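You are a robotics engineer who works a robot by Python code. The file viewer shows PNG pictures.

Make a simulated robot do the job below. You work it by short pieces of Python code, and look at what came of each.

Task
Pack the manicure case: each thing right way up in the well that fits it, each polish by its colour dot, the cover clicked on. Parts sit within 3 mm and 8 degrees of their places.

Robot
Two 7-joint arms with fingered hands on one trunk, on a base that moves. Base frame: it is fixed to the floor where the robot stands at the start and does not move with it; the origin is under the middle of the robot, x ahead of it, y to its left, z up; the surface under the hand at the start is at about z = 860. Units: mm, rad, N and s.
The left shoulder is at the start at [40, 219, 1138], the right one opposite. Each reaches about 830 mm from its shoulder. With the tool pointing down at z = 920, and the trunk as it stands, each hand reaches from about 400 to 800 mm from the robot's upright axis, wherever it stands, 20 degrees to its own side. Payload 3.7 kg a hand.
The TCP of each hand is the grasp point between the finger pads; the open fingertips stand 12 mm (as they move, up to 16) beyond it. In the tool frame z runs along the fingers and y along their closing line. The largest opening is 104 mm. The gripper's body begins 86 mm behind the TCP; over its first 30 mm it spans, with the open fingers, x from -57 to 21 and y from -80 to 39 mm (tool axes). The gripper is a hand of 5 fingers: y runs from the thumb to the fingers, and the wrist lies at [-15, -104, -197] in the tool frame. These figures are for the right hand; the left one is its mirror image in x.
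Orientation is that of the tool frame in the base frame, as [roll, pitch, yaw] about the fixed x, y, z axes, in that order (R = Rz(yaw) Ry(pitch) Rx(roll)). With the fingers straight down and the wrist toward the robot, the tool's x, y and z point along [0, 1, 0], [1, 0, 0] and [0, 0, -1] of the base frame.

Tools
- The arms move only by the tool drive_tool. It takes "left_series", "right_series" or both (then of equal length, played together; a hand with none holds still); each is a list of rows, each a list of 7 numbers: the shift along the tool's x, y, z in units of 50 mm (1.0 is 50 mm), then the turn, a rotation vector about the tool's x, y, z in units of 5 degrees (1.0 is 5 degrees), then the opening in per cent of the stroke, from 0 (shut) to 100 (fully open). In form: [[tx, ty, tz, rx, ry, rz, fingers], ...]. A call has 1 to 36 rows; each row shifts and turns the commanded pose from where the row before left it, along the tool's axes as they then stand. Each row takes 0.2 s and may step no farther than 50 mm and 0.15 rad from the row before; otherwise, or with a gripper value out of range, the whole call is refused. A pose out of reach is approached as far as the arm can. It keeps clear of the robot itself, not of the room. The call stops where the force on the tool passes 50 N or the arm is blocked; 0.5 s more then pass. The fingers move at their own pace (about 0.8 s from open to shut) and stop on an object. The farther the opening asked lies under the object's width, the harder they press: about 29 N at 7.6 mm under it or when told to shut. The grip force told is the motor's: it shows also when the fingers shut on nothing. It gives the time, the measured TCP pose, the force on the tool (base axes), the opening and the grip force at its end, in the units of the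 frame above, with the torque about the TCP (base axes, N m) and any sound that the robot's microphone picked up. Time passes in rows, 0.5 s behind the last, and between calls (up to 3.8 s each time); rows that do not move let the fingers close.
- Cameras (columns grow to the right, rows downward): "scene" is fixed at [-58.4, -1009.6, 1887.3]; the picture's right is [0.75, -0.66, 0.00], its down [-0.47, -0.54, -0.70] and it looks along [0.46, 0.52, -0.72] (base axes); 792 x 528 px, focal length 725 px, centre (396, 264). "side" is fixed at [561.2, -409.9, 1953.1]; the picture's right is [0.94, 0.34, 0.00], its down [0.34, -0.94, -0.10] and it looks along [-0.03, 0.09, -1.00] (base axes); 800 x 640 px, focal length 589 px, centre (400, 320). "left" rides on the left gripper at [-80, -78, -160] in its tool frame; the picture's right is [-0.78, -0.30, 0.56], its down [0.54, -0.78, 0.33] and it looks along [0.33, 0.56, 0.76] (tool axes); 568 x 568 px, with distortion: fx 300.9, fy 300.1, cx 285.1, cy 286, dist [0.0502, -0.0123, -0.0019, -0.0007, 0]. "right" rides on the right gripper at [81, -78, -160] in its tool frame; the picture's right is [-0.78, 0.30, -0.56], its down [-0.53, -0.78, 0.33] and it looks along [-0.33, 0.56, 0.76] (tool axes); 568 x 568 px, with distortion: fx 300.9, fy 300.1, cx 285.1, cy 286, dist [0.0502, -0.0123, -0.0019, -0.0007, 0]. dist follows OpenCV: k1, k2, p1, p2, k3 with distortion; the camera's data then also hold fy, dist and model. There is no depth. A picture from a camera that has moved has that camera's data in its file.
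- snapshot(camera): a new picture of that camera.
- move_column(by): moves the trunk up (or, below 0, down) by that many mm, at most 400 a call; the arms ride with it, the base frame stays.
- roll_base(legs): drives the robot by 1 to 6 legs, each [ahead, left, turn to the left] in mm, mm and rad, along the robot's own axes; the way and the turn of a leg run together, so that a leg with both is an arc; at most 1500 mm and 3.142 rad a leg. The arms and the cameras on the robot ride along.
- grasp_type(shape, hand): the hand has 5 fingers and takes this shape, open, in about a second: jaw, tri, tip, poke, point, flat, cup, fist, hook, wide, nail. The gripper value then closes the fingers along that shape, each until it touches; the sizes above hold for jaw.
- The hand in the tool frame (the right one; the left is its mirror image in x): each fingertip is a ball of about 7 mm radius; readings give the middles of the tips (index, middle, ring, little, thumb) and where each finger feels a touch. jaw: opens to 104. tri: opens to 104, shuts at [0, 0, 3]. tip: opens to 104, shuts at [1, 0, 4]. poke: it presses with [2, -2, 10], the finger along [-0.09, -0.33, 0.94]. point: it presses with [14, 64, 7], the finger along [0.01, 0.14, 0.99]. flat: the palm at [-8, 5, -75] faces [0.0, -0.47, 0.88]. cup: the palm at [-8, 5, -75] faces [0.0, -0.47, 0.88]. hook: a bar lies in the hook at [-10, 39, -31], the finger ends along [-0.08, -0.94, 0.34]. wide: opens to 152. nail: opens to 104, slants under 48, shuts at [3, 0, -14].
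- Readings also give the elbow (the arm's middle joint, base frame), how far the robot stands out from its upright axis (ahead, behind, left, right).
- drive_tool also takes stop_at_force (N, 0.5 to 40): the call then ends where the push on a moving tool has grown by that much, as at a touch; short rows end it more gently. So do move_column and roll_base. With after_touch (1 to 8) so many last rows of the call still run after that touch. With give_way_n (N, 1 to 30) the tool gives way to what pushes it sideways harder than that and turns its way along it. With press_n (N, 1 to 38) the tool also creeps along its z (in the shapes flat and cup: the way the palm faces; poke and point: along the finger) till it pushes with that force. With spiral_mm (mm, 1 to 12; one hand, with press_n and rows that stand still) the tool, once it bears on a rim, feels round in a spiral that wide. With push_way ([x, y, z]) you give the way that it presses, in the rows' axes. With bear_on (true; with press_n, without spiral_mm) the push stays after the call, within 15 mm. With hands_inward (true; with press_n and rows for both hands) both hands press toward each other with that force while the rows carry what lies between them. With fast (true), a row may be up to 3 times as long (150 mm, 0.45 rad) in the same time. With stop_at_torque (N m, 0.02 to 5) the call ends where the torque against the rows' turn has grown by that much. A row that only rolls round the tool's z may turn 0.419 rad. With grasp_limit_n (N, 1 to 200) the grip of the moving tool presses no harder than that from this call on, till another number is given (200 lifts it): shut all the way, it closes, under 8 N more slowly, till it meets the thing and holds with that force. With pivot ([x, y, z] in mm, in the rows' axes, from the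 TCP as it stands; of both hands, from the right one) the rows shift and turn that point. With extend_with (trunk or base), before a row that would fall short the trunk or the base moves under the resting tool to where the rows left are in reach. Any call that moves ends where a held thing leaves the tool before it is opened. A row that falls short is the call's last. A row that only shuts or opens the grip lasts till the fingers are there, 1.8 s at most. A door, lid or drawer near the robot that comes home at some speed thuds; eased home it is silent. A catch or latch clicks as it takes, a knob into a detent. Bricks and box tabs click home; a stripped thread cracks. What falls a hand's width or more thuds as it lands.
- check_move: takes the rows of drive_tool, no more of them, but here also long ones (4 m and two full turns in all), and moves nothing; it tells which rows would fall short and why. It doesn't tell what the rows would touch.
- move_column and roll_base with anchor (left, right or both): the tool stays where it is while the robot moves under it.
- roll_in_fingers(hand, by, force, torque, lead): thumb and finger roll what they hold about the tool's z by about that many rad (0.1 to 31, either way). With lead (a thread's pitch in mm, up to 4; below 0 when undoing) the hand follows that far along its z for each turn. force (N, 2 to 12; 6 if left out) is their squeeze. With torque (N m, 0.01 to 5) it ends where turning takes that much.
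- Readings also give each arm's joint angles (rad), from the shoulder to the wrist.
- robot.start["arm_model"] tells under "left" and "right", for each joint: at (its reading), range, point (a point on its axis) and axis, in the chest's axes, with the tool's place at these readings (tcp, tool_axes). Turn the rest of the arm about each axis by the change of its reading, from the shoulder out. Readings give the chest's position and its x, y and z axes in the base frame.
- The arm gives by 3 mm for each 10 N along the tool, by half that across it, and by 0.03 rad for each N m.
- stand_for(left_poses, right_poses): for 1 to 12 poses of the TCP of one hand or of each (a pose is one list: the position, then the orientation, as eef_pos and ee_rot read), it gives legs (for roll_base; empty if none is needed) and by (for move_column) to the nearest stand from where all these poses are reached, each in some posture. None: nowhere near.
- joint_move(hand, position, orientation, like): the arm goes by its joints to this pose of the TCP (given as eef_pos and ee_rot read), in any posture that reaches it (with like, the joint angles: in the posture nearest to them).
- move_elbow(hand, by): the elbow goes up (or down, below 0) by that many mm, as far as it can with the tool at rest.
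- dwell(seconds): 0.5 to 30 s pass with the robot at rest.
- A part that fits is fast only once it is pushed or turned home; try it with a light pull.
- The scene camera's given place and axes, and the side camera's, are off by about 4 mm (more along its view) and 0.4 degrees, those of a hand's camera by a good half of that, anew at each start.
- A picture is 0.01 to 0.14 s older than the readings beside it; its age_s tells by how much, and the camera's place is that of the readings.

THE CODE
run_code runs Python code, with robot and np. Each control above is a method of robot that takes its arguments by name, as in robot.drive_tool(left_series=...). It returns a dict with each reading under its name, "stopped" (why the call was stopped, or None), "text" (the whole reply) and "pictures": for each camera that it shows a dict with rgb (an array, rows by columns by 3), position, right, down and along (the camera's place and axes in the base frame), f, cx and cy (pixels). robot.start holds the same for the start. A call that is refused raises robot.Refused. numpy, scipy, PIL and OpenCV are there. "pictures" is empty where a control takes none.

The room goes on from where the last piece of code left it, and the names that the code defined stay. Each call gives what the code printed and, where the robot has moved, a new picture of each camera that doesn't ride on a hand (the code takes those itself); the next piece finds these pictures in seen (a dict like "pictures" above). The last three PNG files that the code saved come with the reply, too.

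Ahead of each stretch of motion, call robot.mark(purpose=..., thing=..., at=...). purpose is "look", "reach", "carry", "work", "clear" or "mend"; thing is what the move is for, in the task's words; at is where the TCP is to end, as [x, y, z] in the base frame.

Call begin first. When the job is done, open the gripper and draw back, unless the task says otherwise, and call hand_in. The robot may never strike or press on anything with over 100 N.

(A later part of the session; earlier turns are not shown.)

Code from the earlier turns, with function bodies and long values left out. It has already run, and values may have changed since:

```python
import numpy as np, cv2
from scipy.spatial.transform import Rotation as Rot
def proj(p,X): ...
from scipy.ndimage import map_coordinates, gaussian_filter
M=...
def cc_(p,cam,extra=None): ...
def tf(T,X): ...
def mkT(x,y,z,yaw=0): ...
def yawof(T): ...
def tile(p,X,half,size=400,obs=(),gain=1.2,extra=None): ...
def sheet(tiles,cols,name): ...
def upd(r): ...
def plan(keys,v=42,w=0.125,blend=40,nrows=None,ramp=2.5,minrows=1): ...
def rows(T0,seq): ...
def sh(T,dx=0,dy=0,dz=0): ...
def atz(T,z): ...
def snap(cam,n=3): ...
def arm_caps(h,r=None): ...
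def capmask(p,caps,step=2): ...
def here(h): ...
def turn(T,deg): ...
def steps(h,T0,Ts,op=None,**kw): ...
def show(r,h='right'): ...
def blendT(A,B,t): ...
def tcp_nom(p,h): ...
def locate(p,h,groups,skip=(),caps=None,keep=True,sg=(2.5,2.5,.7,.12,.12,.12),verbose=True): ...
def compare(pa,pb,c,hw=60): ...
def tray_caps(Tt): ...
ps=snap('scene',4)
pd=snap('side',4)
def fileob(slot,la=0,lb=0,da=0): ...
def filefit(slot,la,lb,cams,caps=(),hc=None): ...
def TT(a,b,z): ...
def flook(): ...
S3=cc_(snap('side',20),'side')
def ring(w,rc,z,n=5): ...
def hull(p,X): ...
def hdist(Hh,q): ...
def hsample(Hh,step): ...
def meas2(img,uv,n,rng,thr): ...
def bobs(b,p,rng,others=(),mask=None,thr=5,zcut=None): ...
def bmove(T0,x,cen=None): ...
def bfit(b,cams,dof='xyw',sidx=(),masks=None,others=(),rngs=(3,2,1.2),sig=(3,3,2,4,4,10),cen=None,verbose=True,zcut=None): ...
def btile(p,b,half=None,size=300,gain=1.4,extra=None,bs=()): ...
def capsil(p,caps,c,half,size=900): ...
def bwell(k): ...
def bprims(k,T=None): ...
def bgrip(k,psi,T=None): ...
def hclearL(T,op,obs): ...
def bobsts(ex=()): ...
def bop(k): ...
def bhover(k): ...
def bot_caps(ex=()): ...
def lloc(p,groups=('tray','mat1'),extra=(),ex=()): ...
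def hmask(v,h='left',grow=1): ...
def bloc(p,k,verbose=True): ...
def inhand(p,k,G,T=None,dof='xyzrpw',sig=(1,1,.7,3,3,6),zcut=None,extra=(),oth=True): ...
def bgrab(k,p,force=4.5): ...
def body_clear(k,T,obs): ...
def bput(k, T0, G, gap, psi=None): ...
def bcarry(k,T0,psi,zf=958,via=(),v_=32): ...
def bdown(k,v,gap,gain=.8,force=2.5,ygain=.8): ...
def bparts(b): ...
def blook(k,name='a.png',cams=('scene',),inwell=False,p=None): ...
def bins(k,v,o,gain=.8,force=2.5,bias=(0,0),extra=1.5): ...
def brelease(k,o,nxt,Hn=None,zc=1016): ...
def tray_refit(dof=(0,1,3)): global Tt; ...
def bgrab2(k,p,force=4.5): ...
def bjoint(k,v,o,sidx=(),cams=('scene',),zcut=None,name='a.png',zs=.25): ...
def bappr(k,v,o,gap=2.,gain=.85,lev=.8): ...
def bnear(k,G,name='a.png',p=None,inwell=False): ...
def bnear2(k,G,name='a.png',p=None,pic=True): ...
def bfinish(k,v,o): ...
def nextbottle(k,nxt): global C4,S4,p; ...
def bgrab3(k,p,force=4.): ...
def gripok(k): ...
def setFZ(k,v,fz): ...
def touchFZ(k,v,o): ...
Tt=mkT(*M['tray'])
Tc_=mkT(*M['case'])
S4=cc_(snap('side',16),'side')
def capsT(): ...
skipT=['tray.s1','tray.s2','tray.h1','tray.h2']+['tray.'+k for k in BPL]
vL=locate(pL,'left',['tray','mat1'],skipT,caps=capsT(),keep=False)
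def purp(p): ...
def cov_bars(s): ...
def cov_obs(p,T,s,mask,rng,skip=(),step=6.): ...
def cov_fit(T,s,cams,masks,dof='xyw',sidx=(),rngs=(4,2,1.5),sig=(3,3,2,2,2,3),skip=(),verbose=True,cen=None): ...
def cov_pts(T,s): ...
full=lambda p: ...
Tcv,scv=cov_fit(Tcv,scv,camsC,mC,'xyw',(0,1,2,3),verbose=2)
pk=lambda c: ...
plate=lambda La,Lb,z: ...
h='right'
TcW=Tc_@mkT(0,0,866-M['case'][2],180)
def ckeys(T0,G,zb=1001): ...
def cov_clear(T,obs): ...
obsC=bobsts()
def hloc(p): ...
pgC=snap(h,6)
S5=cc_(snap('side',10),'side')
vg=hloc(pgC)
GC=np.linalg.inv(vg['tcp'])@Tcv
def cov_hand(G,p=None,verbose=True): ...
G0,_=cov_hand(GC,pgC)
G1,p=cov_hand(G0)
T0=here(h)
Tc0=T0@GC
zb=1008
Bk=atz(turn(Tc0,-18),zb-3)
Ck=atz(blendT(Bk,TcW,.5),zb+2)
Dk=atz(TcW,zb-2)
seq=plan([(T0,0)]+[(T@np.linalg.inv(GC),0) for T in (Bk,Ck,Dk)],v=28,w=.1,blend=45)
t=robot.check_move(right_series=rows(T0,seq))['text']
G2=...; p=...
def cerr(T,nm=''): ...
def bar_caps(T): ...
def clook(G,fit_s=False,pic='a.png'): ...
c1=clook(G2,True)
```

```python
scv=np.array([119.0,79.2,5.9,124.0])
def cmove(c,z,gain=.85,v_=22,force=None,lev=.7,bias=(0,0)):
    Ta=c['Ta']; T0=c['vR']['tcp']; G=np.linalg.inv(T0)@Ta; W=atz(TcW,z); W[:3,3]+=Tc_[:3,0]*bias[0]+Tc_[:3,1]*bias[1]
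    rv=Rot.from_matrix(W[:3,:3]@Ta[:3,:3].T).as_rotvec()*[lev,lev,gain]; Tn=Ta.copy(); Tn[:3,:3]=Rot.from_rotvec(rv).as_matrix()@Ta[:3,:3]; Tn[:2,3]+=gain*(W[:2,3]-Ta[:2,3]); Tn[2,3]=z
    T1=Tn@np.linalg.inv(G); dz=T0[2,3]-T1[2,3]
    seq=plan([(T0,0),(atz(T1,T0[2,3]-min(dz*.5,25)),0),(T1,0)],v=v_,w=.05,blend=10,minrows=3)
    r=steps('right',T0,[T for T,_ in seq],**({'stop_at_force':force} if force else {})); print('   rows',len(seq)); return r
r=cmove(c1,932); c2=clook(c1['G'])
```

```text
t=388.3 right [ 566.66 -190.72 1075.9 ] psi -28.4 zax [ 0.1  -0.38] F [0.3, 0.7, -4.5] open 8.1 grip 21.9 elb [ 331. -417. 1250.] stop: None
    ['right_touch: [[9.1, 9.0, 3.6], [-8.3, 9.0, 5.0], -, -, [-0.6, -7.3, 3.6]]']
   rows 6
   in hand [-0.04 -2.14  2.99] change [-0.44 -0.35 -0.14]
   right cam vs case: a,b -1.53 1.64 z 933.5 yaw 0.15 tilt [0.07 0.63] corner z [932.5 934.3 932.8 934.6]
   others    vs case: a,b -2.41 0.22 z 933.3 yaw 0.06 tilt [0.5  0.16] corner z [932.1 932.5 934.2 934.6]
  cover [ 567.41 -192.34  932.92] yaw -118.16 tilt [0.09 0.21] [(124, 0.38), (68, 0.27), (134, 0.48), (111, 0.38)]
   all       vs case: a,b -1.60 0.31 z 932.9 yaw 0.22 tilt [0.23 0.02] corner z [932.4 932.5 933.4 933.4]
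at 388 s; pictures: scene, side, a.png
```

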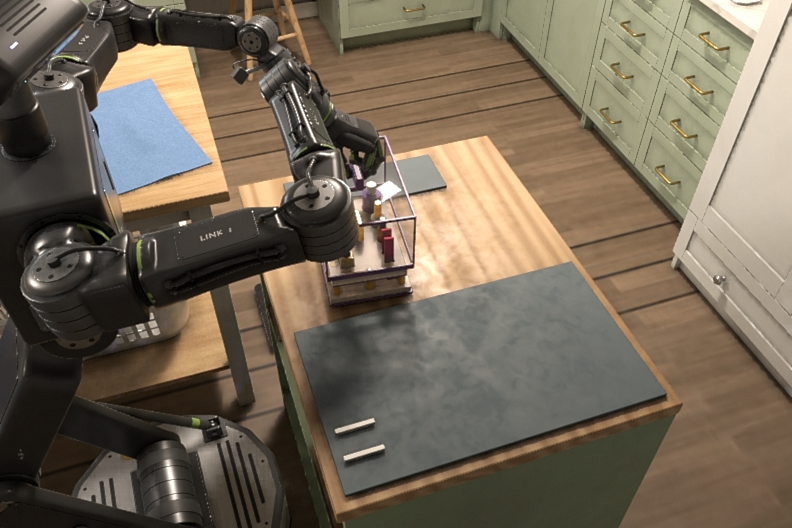

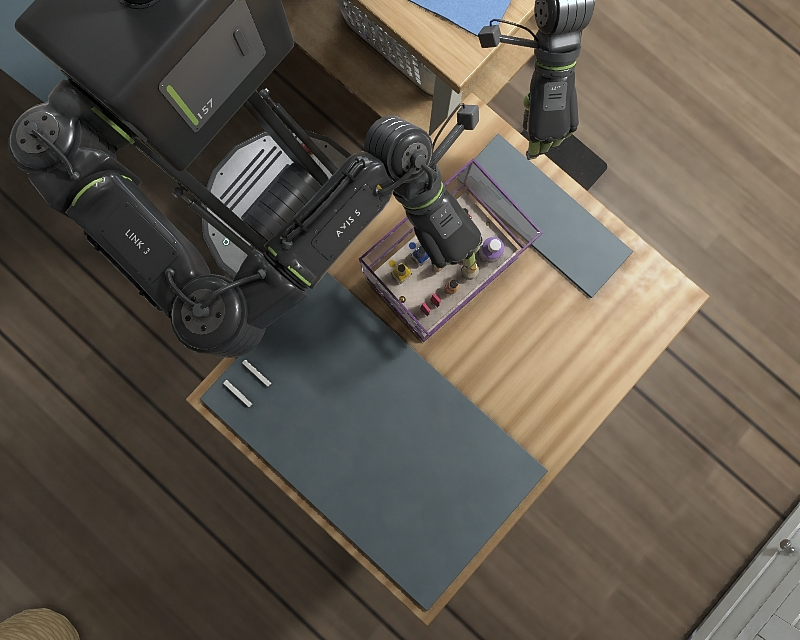

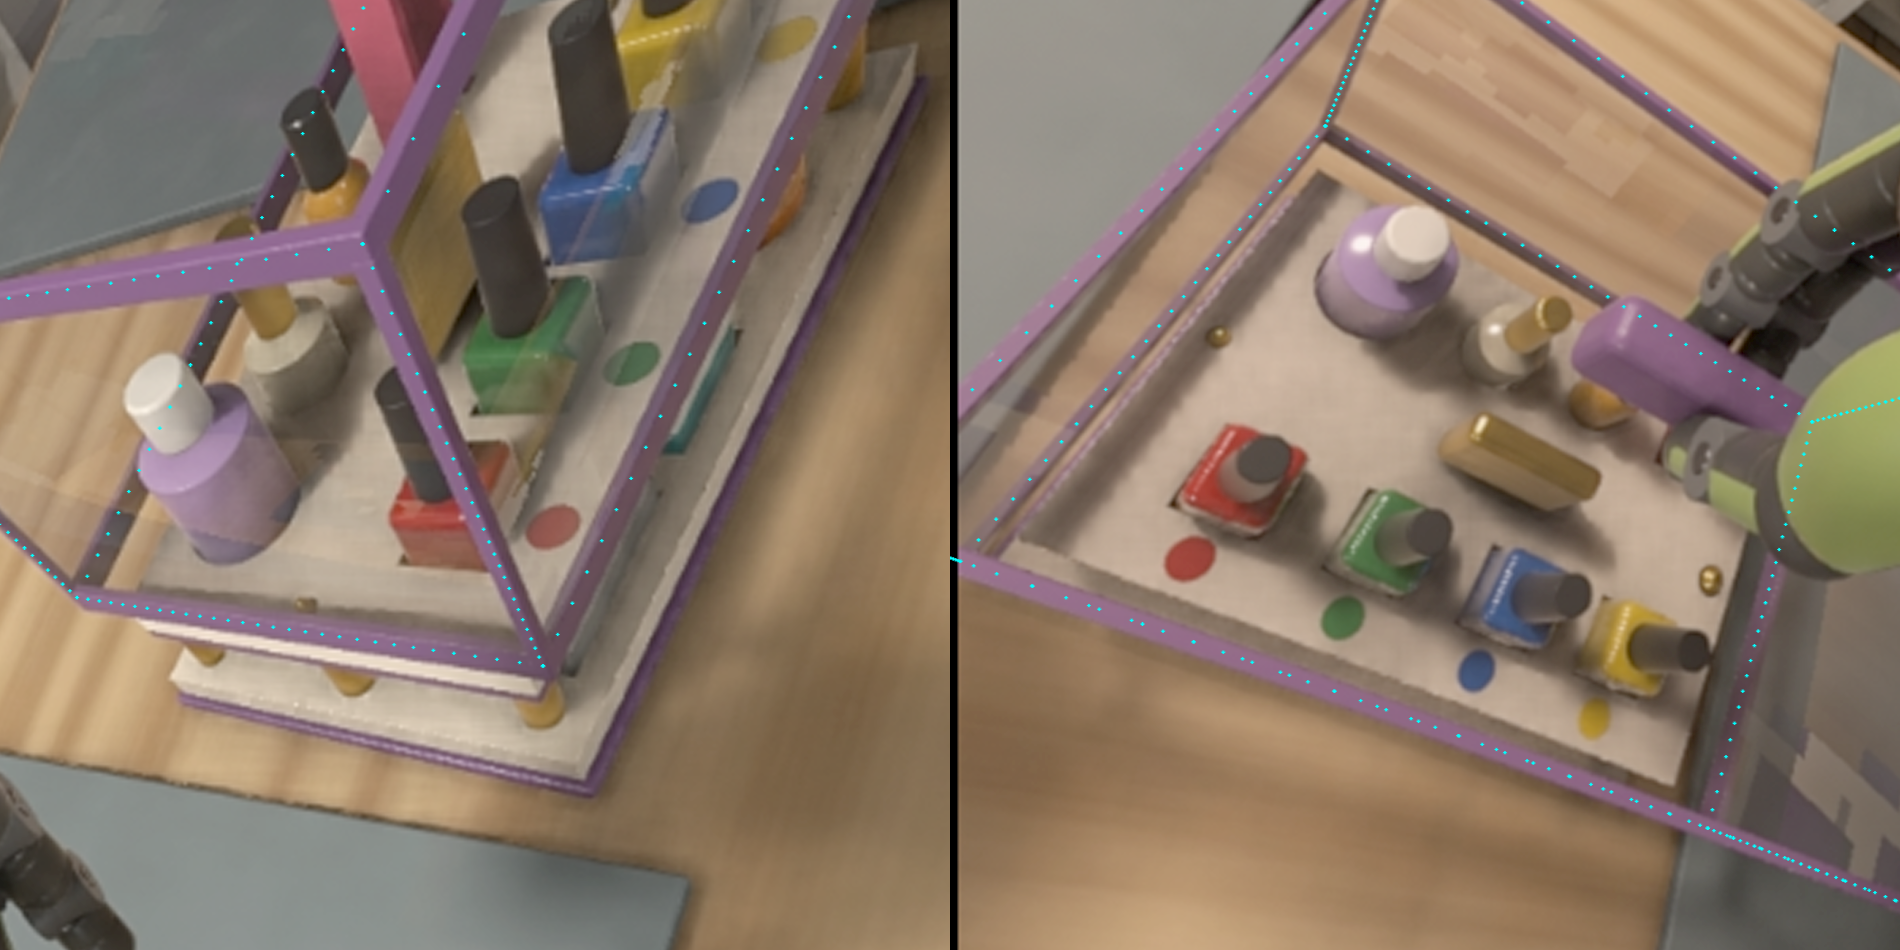

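```python
r=cmove(c2,883.5,gain=.8,v_=9,force=3.5,bias=(.1,0)); c3=clook(c2['G'],True)
```

```text
t=390.8 right [ 566.5  -191.12 1026.63] psi -28.9 zax [-0.06 -0.42] F [-0.1, -1.2, -4.6] open 8.1 grip 21.8 elb [ 336. -416. 1224.] stop: None
    ['right_touch: [[9.0, 8.7, 3.8], [-8.6, 8.3, 4.6], -, -, [0.1, -6.4, 3.2]]']
   rows 8
   in hand [-0.16 -1.99  2.76] change [0.31 0.33 0.14]
   right cam vs case: a,b 1.29 2.31 z 883.1 yaw -0.50 tilt [-0.28  0.22] corner z [883.3 883.9 882.2 882.8]
   others    vs case: a,b 0.43 1.84 z 882.4 yaw -0.59 tilt [ 0.21 -0.48] corner z [882.6 881.3 883.5 882.2]
  cover [ 567.43 -189.57  881.96] yaw -118.82 tilt [ 0.31 -0.3 ] s [119.36  79.07   7.22 124.  ] [(49, 0.1), (53, 0.16), (92, 0.2), (77, 0.11)]
   all       vs case: a,b 0.84 1.61 z 882.0 yaw -0.44 tilt [-0.12 -0.42] corner z [882.8 881.6 882.3 881.1]
at 391 s; pictures: scene, side, a.png
```

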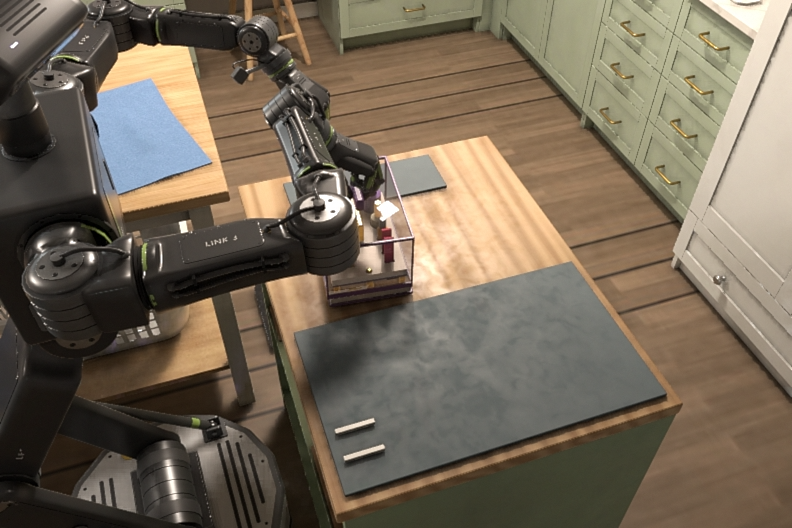

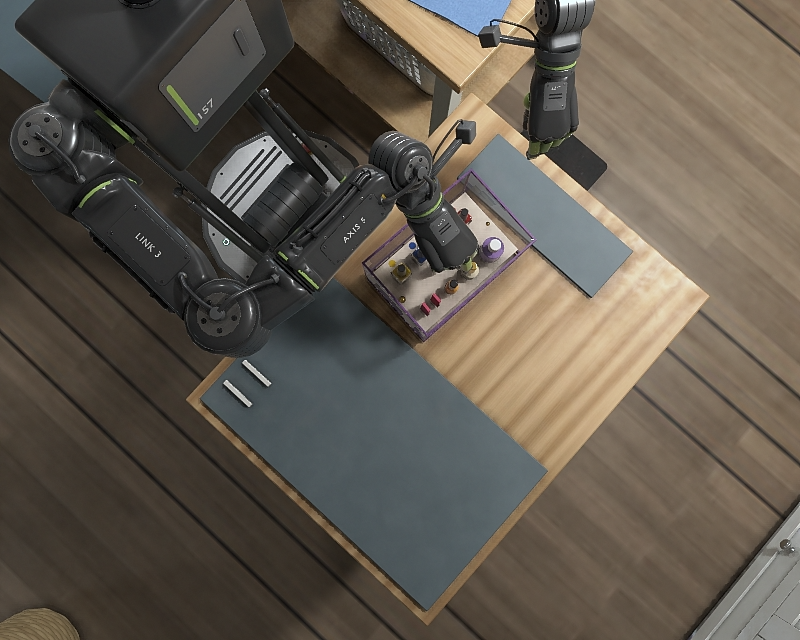

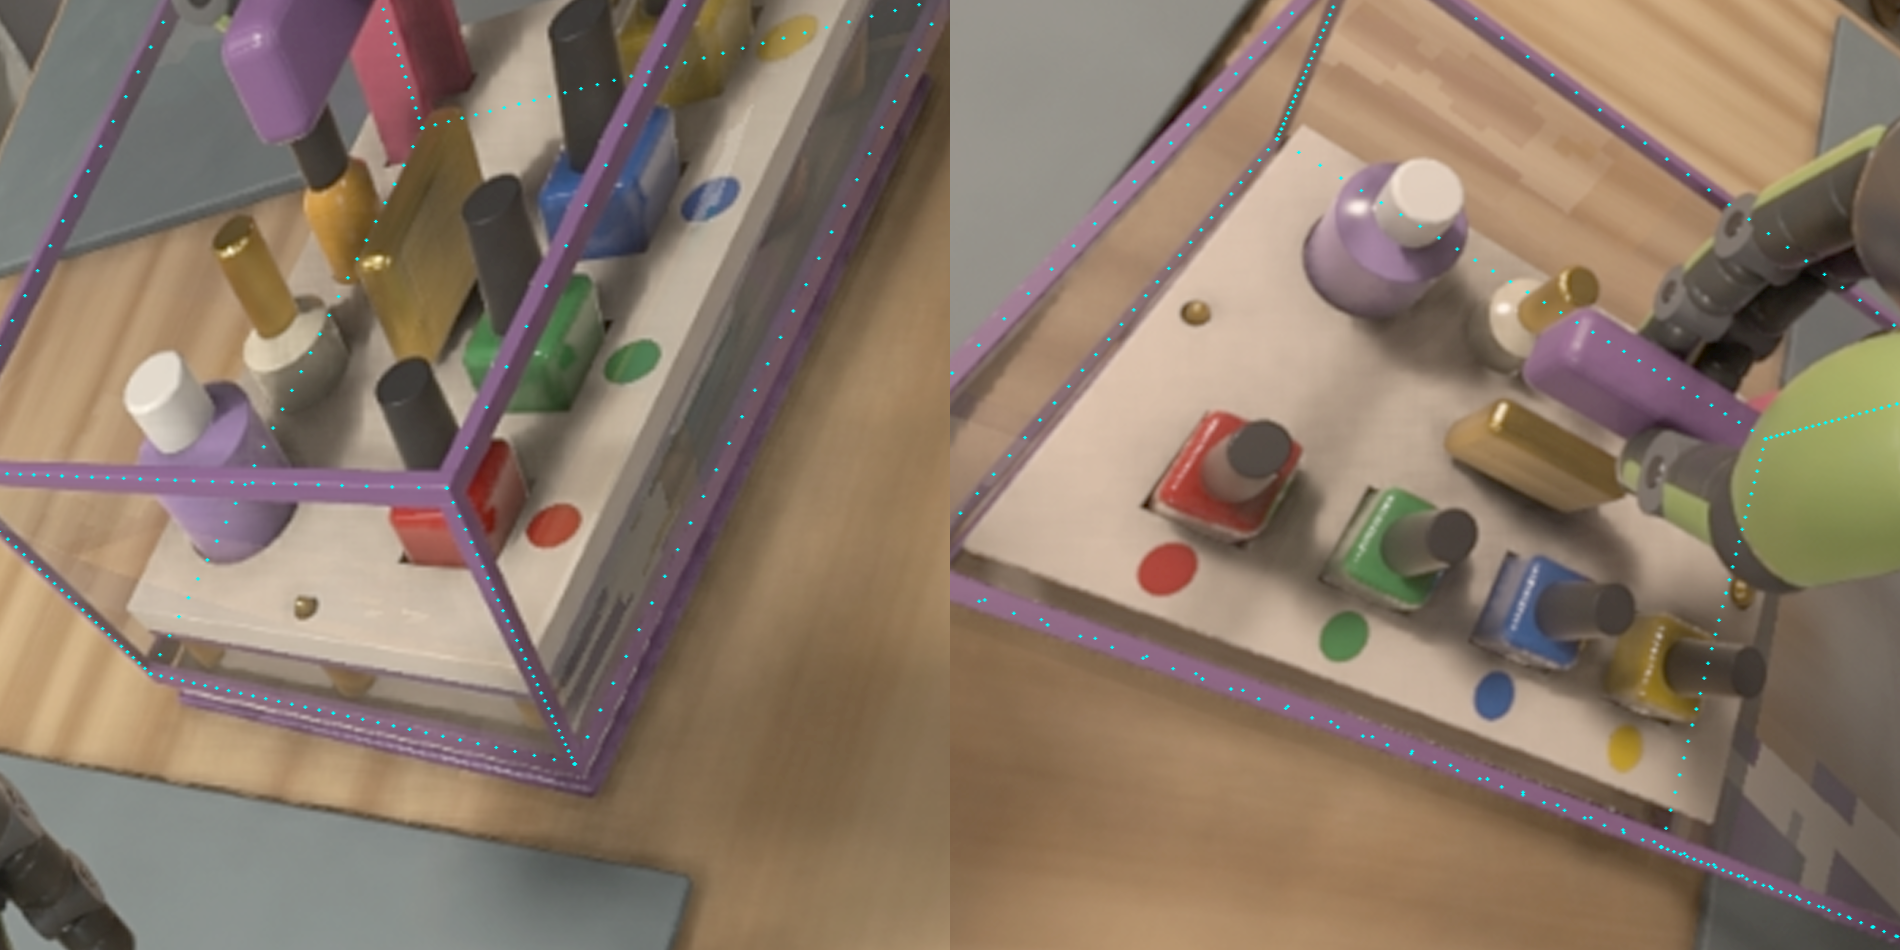

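```python
def plate_obs(p,T,sides=(0,1,2,3)):
    # outer silhouette of the purple base plate, by side: mean offset in mm
    out={}; P=purp(p); c=[(-1,-1),(1,-1),(1,1),(-1,1)]
    for i in sides:
        a,b=np.array(c[i])*[119,79],np.array(c[(i+1)%4])*[119,79]; nrm_=np.array([b[1]-a[1],a[0]-b[0]],float); nrm_/=np.linalg.norm(nrm_); res=[]
        for t0,t1 in ((.1,.45),(.55,.9)):
            s=np.arange(-5,9,.1); pr=np.mean([map_coordinates(P,proj(p,tf(T,np.c_[a+(b-a)*t+nrm_*s[:,None],np.full(len(s),-16.)]))[:,::-1].T,order=1) for t in np.linspace(t0,t1,40)],0)
            w=np.clip(pr-(pr.max()+max(pr[0],pr[-1]))/2,0,None); res.append(round(float((w*s).sum()/max(w.sum(),1e-9)),2) if pr.max()-max(pr[0],pr[-1])>.03 else None)
        out[i]=res
    return out
for nm,c in (('side before tray',cc_(pd,'side')),('side S3',S3),('side S4',S4),('side S5',S5),('scene before',cc_(ps,'scene')),('scene c1',c1['C']),('left',vL['pc']),('left c1',c1['vl']['pc']),('left c2',c2['vl']['pc'])): print(nm,plate_obs(c,Tc_))
print(vL['tcp'][:3,3],c1['vl']['tcp'][:3,3],c2['vl']['tcp'][:3,3],c3['vl']['tcp'][:3,3])
```

```text
side before tray {0: [-0.83, -0.72], 1: [1.3, None], 2: [None, None], 3: [None, None]}
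side S3 {0: [None, -0.76], 1: [None, None], 2: [-0.36, -0.2], 3: [-0.46, None]}
side S4 {0: [-0.87, -0.73], 1: [None, None], 2: [-0.33, -0.33], 3: [-0.46, -0.55]}
side S5 {0: [-0.84, -0.73], 1: [None, None], 2: [-0.37, -0.36], 3: [-0.62, -0.68]}
scene before {0: [None, None], 1: [None, None], 2: [None, None], 3: [None, None]}
scene c1 {0: [None, None], 1: [None, None], 2: [-1.39, -2.15], 3: [-1.85, -1.89]}
left {0: [None, None], 1: [-2.19, -2.08], 2: [-1.41, -1.43], 3: [None, None]}
left c1 {0: [None, None], 1: [-2.23, -2.04], 2: [-1.44, -1.45], 3: [None, None]}
left c2 {0: [None, None], 1: [-2.08, -2.12], 2: [-1.75, -1.95], 3: [None, None]}
[630.74  42.45 989.46] [630.97  42.67 988.76] [630.9   42.15 989.22] [631.12  42.69 988.87]
at 391 s; pictures: none, as the robot has not moved
```

```python
def strip(p,T,side,z,half=(117.05,76.87),w=12,t=(.08,.92),n=200):
    c=[(-1,-1),(1,-1),(1,1),(-1,1)]; a,b=np.array(c[side])*half,np.array(c[(side+1)%4])*half; nr=np.array([b[1]-a[1],a[0]-b[0]],float); nr/=np.linalg.norm(nr); s=np.arange(-w,w,.1)
    U=np.array([proj(p,tf(T,np.c_[a+(b-a)*t_+nr*s[:,None],np.full(len(s),z)])) for t_ in np.linspace(*t,n)]).astype(np.float32)
    im=cv2.remap(p['rgb'],U[...,0],U[...,1],cv2.INTER_CUBIC); im=cv2.resize(im,(480,300)); im=np.clip(255*(im/255.)**(1/1.6),0,255).astype(np.uint8)
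    for m in range(-10,11,2): cv2.line(im,(240+m*20,0),(240+m*20,8 if m else 300),(0,255,255),1)
    return im
ts=[]
for c in (vL['pc'],c3['vl']['pc']): ts+=[strip(c,Tc_,1,0),strip(c,Tc_,2,0)]
ts+=[strip(c1['vR']['pc'],Tc_,1,0),strip(c1['vR']['pc'],Tc_,2,0),strip(c2['vR']['pc'],Tc_,1,0),strip(c2['vR']['pc'],Tc_,2,0)]
ts+=[strip(S4,Tc_,0,0),strip(S4,Tc_,3,0),strip(c1['C'],Tc_,3,0),strip(c3['C'],Tc_,3,0)]
sheet(ts,4,'a.png')
```

```text
at 391 s; pictures: a.png
```

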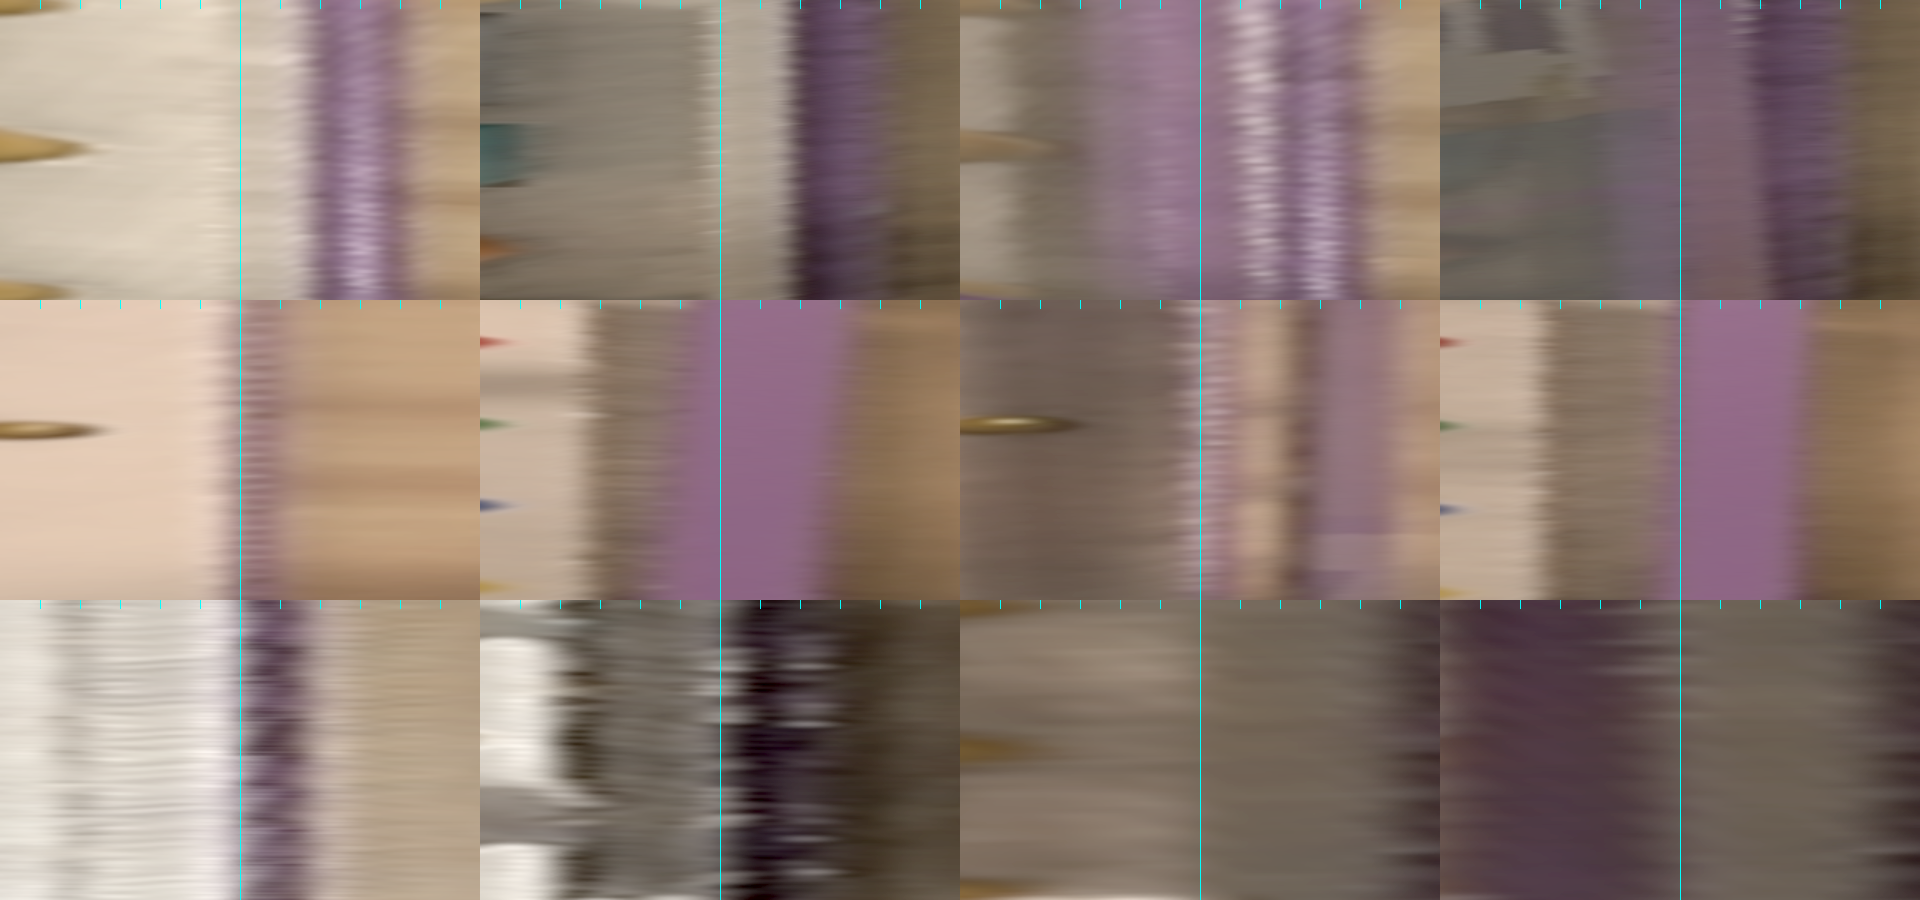

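```python
def cnudge(c,da,db,dyaw,dz,n=2,tilt=(0,0),**kw):
    T0=c['vR']['tcp']; cen=c['Ta'][:3,3]; x=np.r_[Tc_[:3,0]*da+Tc_[:3,1]*db+[0,0,dz],Tc_[:3,1]*tilt[0]-Tc_[:3,0]*tilt[1]+[0,0,dyaw]]
    return steps('right',T0,[bmove(T0,x*t,cen) for t in np.linspace(0,1,n+1)[1:]],**kw)
r=cnudge(c3,-.7,-1.45,.42,-.6,tilt=(0,.2)); c4=clook(c3['G'],True)
```

```text
t=391.4 right [ 570.04 -189.29 1025.42] psi -28.4 zax [ 0.53 -0.42] F [-0.5, 0.3, -4.3] open 8.1 grip 21.4 elb [ 331. -420. 1220.] stop: None
    ['right_touch: [[8.4, 8.6, 4.5], [-7.6, 8.9, 4.3], -, -, [-0.3, -6.9, 3.5]]']
   in hand [-0.18 -1.94  2.7 ] change [ 0.21 -0.16  0.02]
   right cam vs case: a,b -0.19 1.59 z 881.3 yaw -0.35 tilt [-0.15  0.35] corner z [881.2 882.1 880.5 881.5]
   others    vs case: a,b -1.29 1.03 z 881.3 yaw -0.54 tilt [ 0.46 -0.54] corner z [881.1 879.6 883.  881.5]
  cover [ 566.61 -192.55  881.03] yaw -118.70 tilt [ 0.43 -0.04] s [120.61  78.67   9.34 124.  ] [(55, 0.07), (52, 0.11), (111, 0.15), (71, 0.19)]
   all       vs case: a,b -2.17 0.92 z 881.0 yaw -0.32 tilt [ 0.17 -0.4 ] corner z [881.2 880.1 881.9 880.8]
at 391 s; pictures: scene, side, a.png
```

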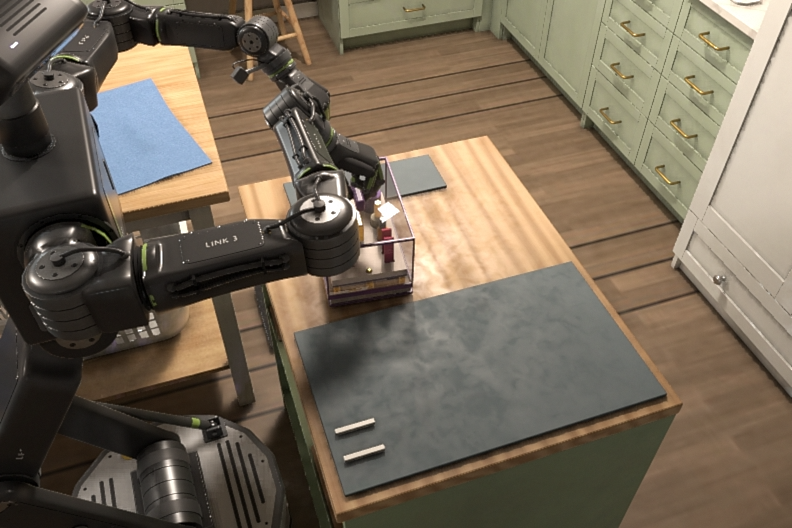

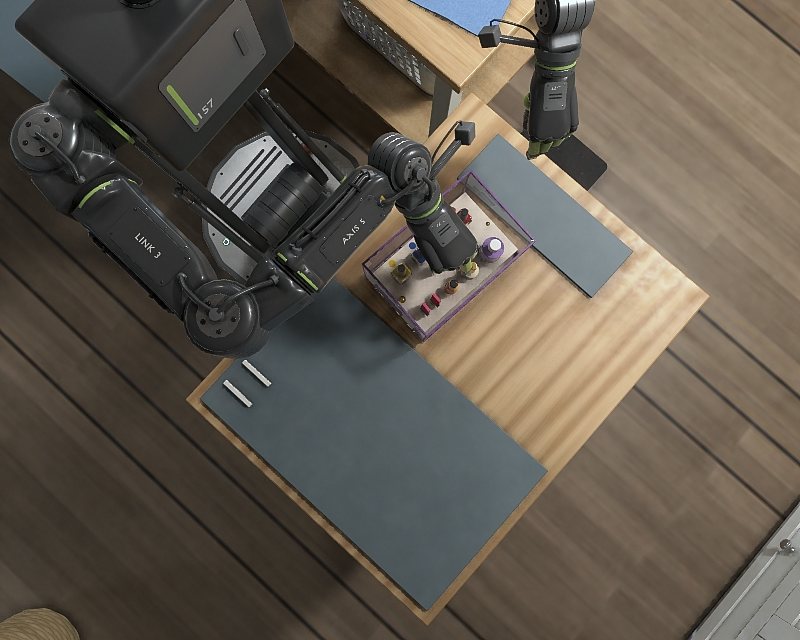

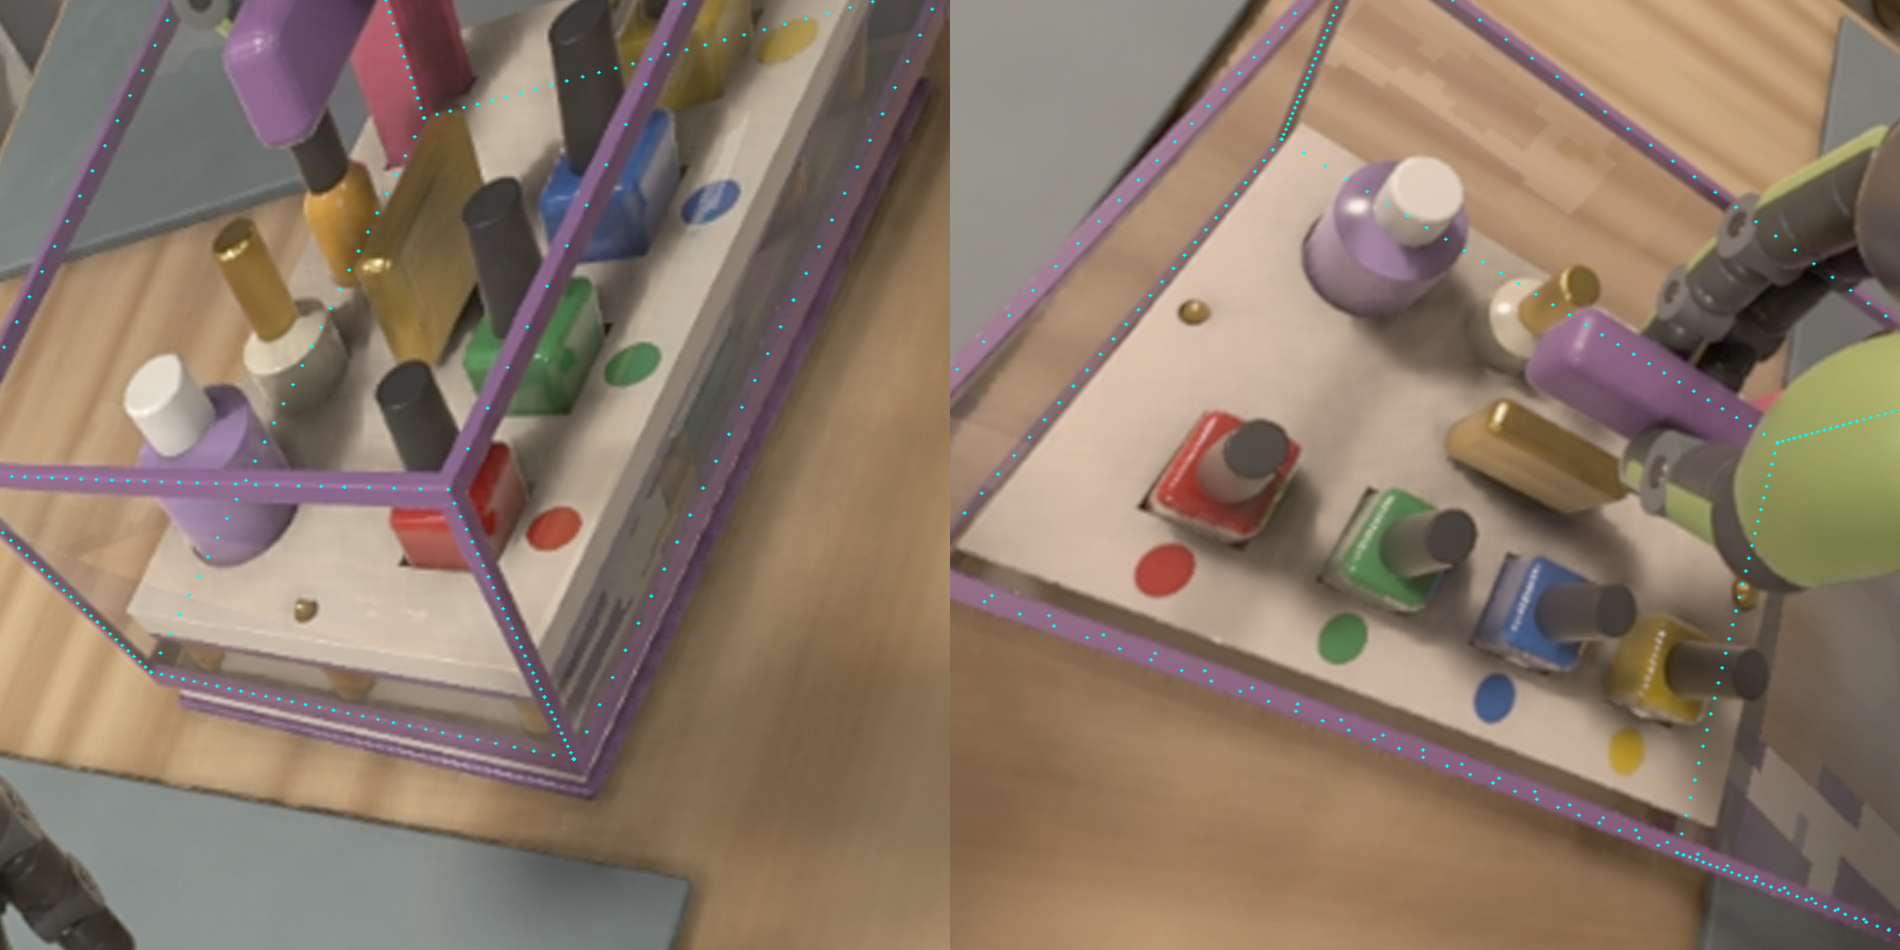

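```python
def crefit(c):
    cs=[c['S'],c['C'],c['vl']['pc'],c['vR']['pc']]; ms=[capmask(q,arm_caps('right')+bot_caps()[4:6]+tray_caps(Tt)[2:],4) for q in cs[:3]]+[hmask(c['vR'],'right',2)]
    Ta,_=cov_fit(c['Tf'],scv,cs,ms,'xyzrpw',rngs=(2,1.5),sig=(2,2,2,.6,.6,.6),skip=('lo0','lo1','lo2','lo3'),verbose=2); cerr(Ta,'upper bars'); return Ta
Tu3=crefit(c3); Tu4=crefit(c4)
def rimstrip(c,T):
    out=[]
    for side in (1,2):
        im=strip(c['vl']['pc'],Tc_,side,0); cam=tf(np.linalg.inv(Tc_),c['vl']['pc']['position']); D=np.linalg.inv(Tc_)@T@mkT(0,0,0,180)
        for t_,row in ((.08,0),(.92,299)):
            for w_,z_ in ((-2,10),(2,2)):
                P=tf(D,[119+w_,(-1+2*t_)*76.87,z_] if side==1 else [(1-2*t_)*117.05,79.2+w_,z_]); Q=cam+(P-cam)*(cam[2]/(cam[2]-P[2])); m=Q[0]-117.05 if side==1 else Q[1]-76.87
                cv2.circle(im,(int(240+m*20),row+(12 if row==0 else -12)),4,(0,255,0),-1)
        out.append(im)
    return out
sheet(rimstrip(c3,Tu3)+rimstrip(c4,Tu4),2,'a.png')
```

```text
cover [ 567.34 -189.43  882.13] yaw -118.85 tilt [ 0.46 -0.2 ] [(35, 0.07), (29, 0.09), (78, 0.16), (58, 0.11)]
     {'hi0': (0.26, 6.6), 'hi3': (0.01, 5.5), 'v0': (-0.15, 5.5)}
     {'hi1': (1.05, 5.8), 'hi2': (0.04, 6.2)}
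     {'hi0': (0.05, 6.1), 'hi2': (0.04, 6.7), 'hi3': (0.21, 6.8), 'v0': (0.16, 4.8), 'v3': (-0.27, 4.4)}
     {'hi1': (-0.02, 6.2), 'hi2': (0.08, 5.2), 'hi3': (-0.1, 4.5), 'v3': (0.09, 3.9)}
   upper bars vs case: a,b 0.92 1.76 z 882.1 yaw -0.47 tilt [ 0.04 -0.5 ] corner z [882.7 881.3 882.9 881.5]
  cover [ 567.45 -190.93  880.67] yaw -118.78 tilt [ 0.52 -0.2 ] [(38, 0.12), (32, 0.12), (78, 0.19), (57, 0.28)]
     {'hi0': (0.15, 6.2), 'hi3': (-0.09, 5.5), 'v0': (-0.3, 5.6)}
     {'hi1': (0.75, 4.9), 'hi2': (0.02, 6.3), 'hi3': (-0.99, 5.3)}
     {'hi0': (0.14, 6.2), 'hi2': (-0.15, 6.7), 'hi3': (0.1, 6.9), 'v0': (0.09, 4.8), 'v3': (-0.34, 4.3)}
     {'hi1': (0.09, 6.2), 'hi2': (0.62, 5.1), 'hi3': (0.09, 4.5), 'v3': (0.15, 3.9)}
   upper bars vs case: a,b -0.34 0.95 z 880.7 yaw -0.40 tilt [ 0.07 -0.55] corner z [881.3 879.8 881.6 880.1]
at 391 s; pictures: a.png
```

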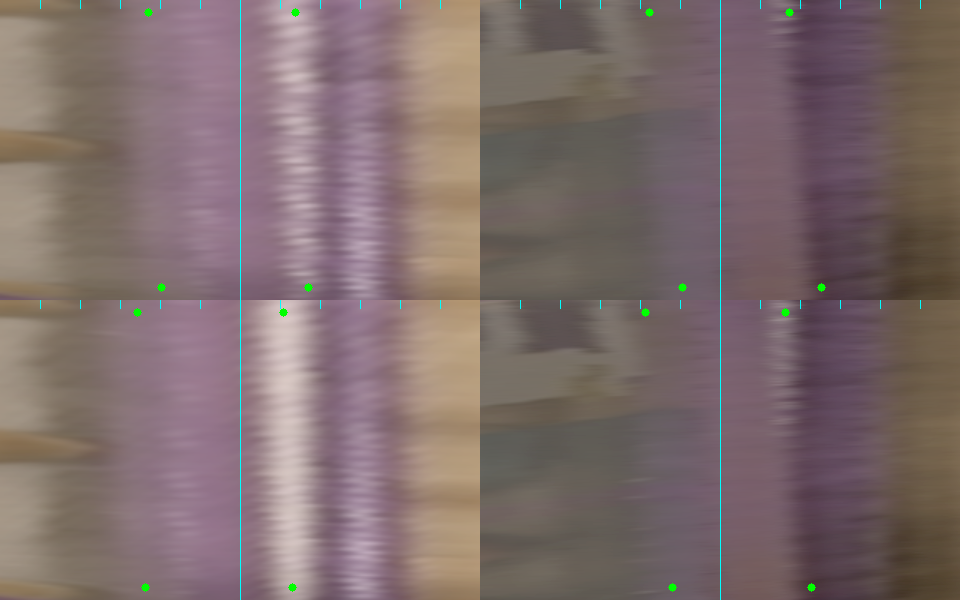

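```python
print(c4.keys())
print(np.round(TcW,2)); print(np.round(c4['Tf'],2)); print(np.round(here('right'),2))
```

```text
dict_keys(['G', 'Ta', 'Th', 'Tf', 'vR', 'vl', 'S', 'C', 's'])
[[  -0.48    0.88    0.    568.45]
 [  -0.88   -0.48    0.   -191.08]
 [   0.      0.      1.    866.  ]
 [   0.      0.      0.      1.  ]]
[[  -0.48    0.88    0.01  566.93]
 [  -0.88   -0.48    0.   -191.73]
 [   0.01   -0.01    1.    881.29]
 [   0.      0.      0.      1.  ]]
[[   0.48    0.88    0.01  567.79]
 [   0.88   -0.48   -0.01 -191.16]
 [  -0.      0.01   -1.   1024.04]
 [   0.      0.      0.      1.  ]]
at 391 s; pictures: none, as the robot has not moved
```

```python
c5=clook(c4['G']); T5=crefit(c5)
```

```text
in hand [-0.16 -1.78  2.78] change [ 0.05  0.   -0.02]
   right cam vs case: a,b -0.18 1.56 z 881.2 yaw -0.33 tilt [-0.17  0.3 ] corner z [881.1 882.  880.5 881.3]
   others    vs case: a,b -1.20 1.02 z 881.3 yaw -0.54 tilt [ 0.43 -0.54] corner z [881.1 879.6 882.9 881.4]
  cover [ 567.31 -190.75  880.71] yaw -118.79 tilt [ 0.56 -0.26] [(53, 0.16), (54, 0.13), (98, 0.29), (81, 0.33)]
   all       vs case: a,b -0.25 1.16 z 880.7 yaw -0.41 tilt [ 0.03 -0.62] corner z [881.5 879.8 881.6 879.9]
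  cover [ 567.47 -190.95  880.65] yaw -118.78 tilt [ 0.52 -0.2 ] [(39, 0.14), (31, 0.12), (78, 0.2), (57, 0.39)]
     {'hi0': (0.16, 6.3), 'hi3': (-0.1, 5.5), 'v0': (-0.29, 5.4)}
     {'hi1': (0.79, 4.8), 'hi2': (0.01, 6.3), 'hi3': (-1.0, 5.4)}
     {'hi0': (0.17, 6.2), 'hi2': (-0.15, 6.7), 'hi3': (0.08, 6.9), 'v0': (0.07, 4.8), 'v3': (-0.32, 4.4)}
     {'hi1': (0.08, 6.2), 'hi2': (0.66, 5.1), 'hi3': (0.12, 4.5), 'v3': (0.25, 4.0)}
   upper bars vs case: a,b -0.36 0.92 z 880.7 yaw -0.40 tilt [ 0.07 -0.55] corner z [881.3 879.7 881.6 880. ]
at 391 s; pictures: a.png
```

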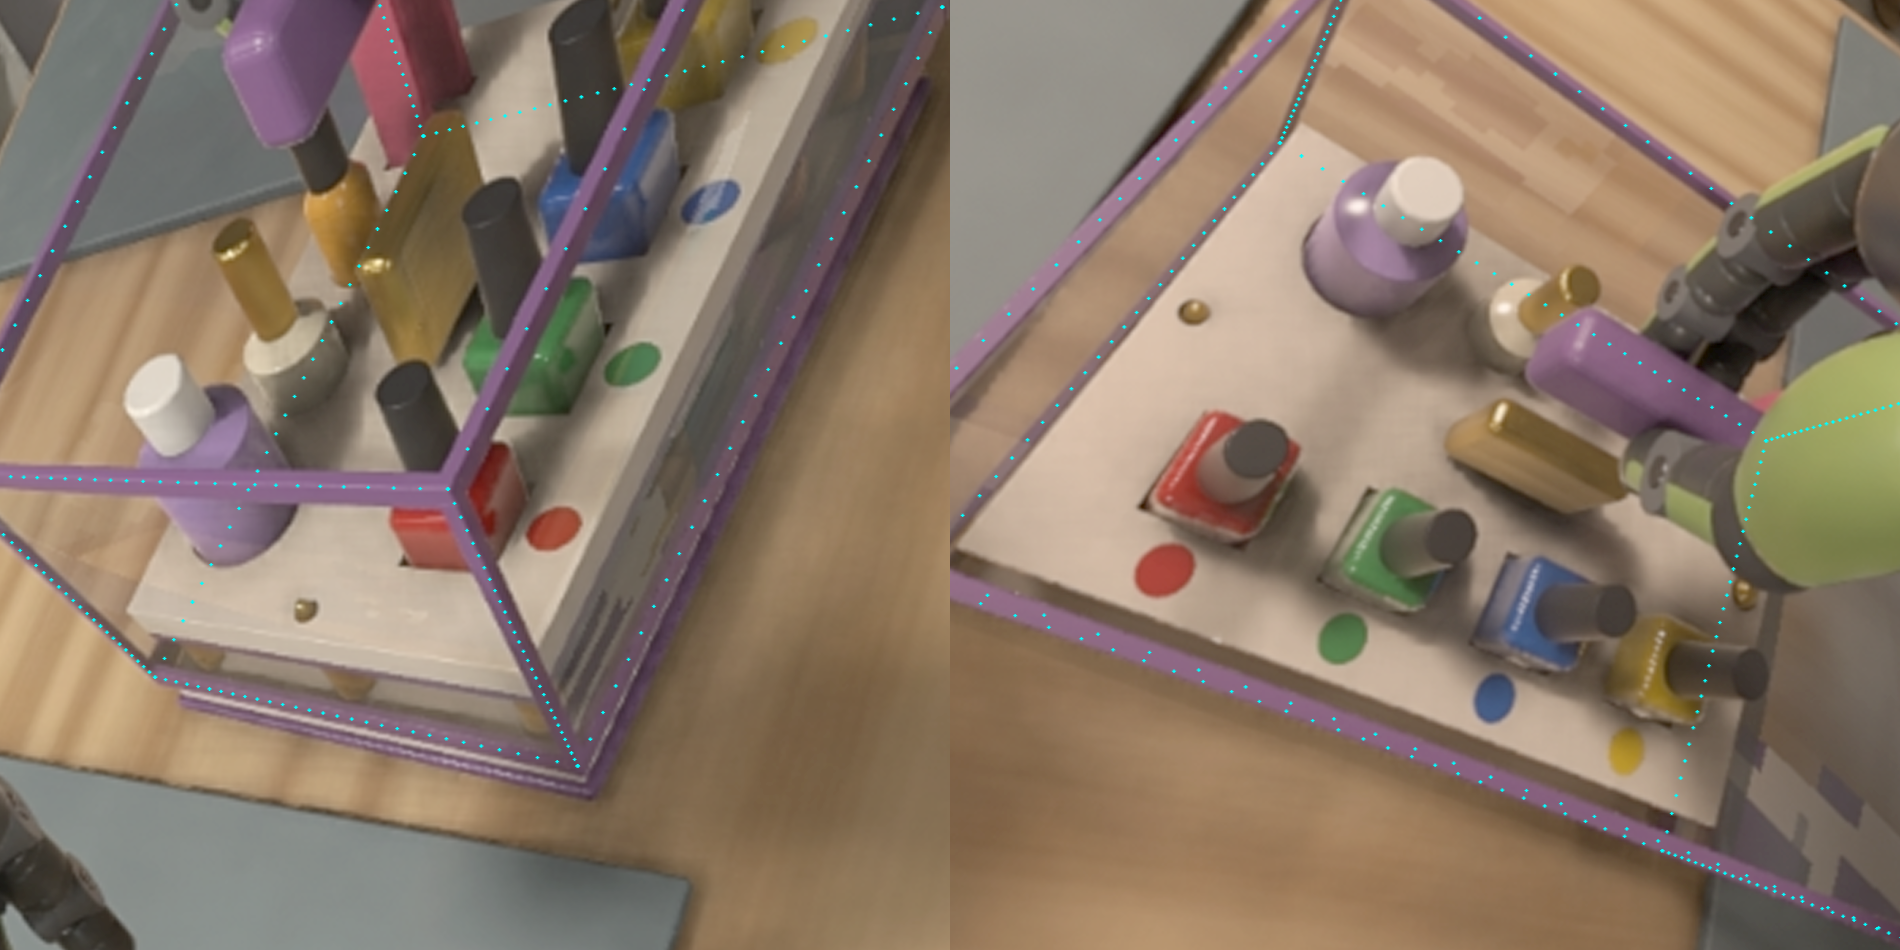

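```python
T0=c5['vR']['tcp']; cen=c5['Ta'][:3,3]
x=np.r_[Tc_[:3,0]*0.6+Tc_[:3,1]*(-0.95)+[0,0,0],Tc_[:3,1]*0-Tc_[:3,0]*0.25+[0,0,0.4]]
T1=bmove(T0,x,cen)
Ts=[sh(T1,0,0,-0.3)]+[sh(T1,0,0,-d) for d in (1.5,3.5,6,9,12,15,18,20)]
print(Ts[-1][:3,3])
robot.mark(purpose='carry',thing='cover',at=[float(v) for v in sh(T1,0,0,-16)[:3,3]])
r=steps('right',T0,Ts,stop_at_force=5)
c6=clook(c5['G']); T6=crefit(c6)
```

```text
[ 568.34 -190.82 1004.01]
t=392.9 right [ 569.27 -192.49 1021.61] psi -27.9 zax [ 0.66 -0.42] F [0.6, -0.4, -2.2] open 8.1 grip 22.5 elb [ 336. -419. 1219.] stop: stopped in row 5 (right hand): the force on the tool changed by as much as was asked; the 
    ['right_touch: [[8.6, 8.9, 4.4], [-8.5, 9.2, 4.3], -, -, [-0.2, -7.0, 3.3]]']
   in hand [-0.1  -1.75  2.58] change [ 0.07 -0.15 -0.33]
   right cam vs case: a,b 0.92 -0.21 z 880.5 yaw 0.80 tilt [-0.18  0.31] corner z [880.5 881.3 879.8 880.6]
   others    vs case: a,b 0.21 -1.55 z 879.1 yaw 0.83 tilt [ 0.19 -0.12] corner z [878.8 878.5 879.6 879.3]
  cover [ 570.15 -190.91  879.01] yaw -117.47 tilt [ 0.13 -0.1 ] [(46, 0.11), (62, 0.16), (122, 0.26), (81, 0.23)]
   all       vs case: a,b 0.96 -1.42 z 879.0 yaw 0.91 tilt [-0.02 -0.16] corner z [879.3 878.8 879.2 878.7]
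  cover [ 569.55 -191.18  879.39] yaw -117.55 tilt [0.35 0.07] [(39, 0.16), (33, 0.13), (79, 0.2), (58, 0.17)]
     {'hi0': (0.27, 6.1), 'hi3': (0.07, 5.5), 'v0': (-0.43, 4.9)}
     {'hi1': (0.83, 6.0), 'hi2': (0.11, 6.1)}
     {'hi0': (-0.06, 6.0), 'hi2': (0.09, 6.7), 'hi3': (0.3, 6.8), 'v0': (0.21, 4.8), 'v3': (-0.4, 4.3)}
     {'hi1': (-0.17, 6.2), 'hi2': (-0.02, 5.2), 'hi3': (-0.22, 4.6), 'v3': (0.2, 4.0)}
   upper bars vs case: a,b 0.43 -1.02 z 879.4 yaw 0.83 tilt [ 0.22 -0.27] corner z [879.3 878.6 880.2 879.5]
at 393 s; pictures: scene, side, a.png
```

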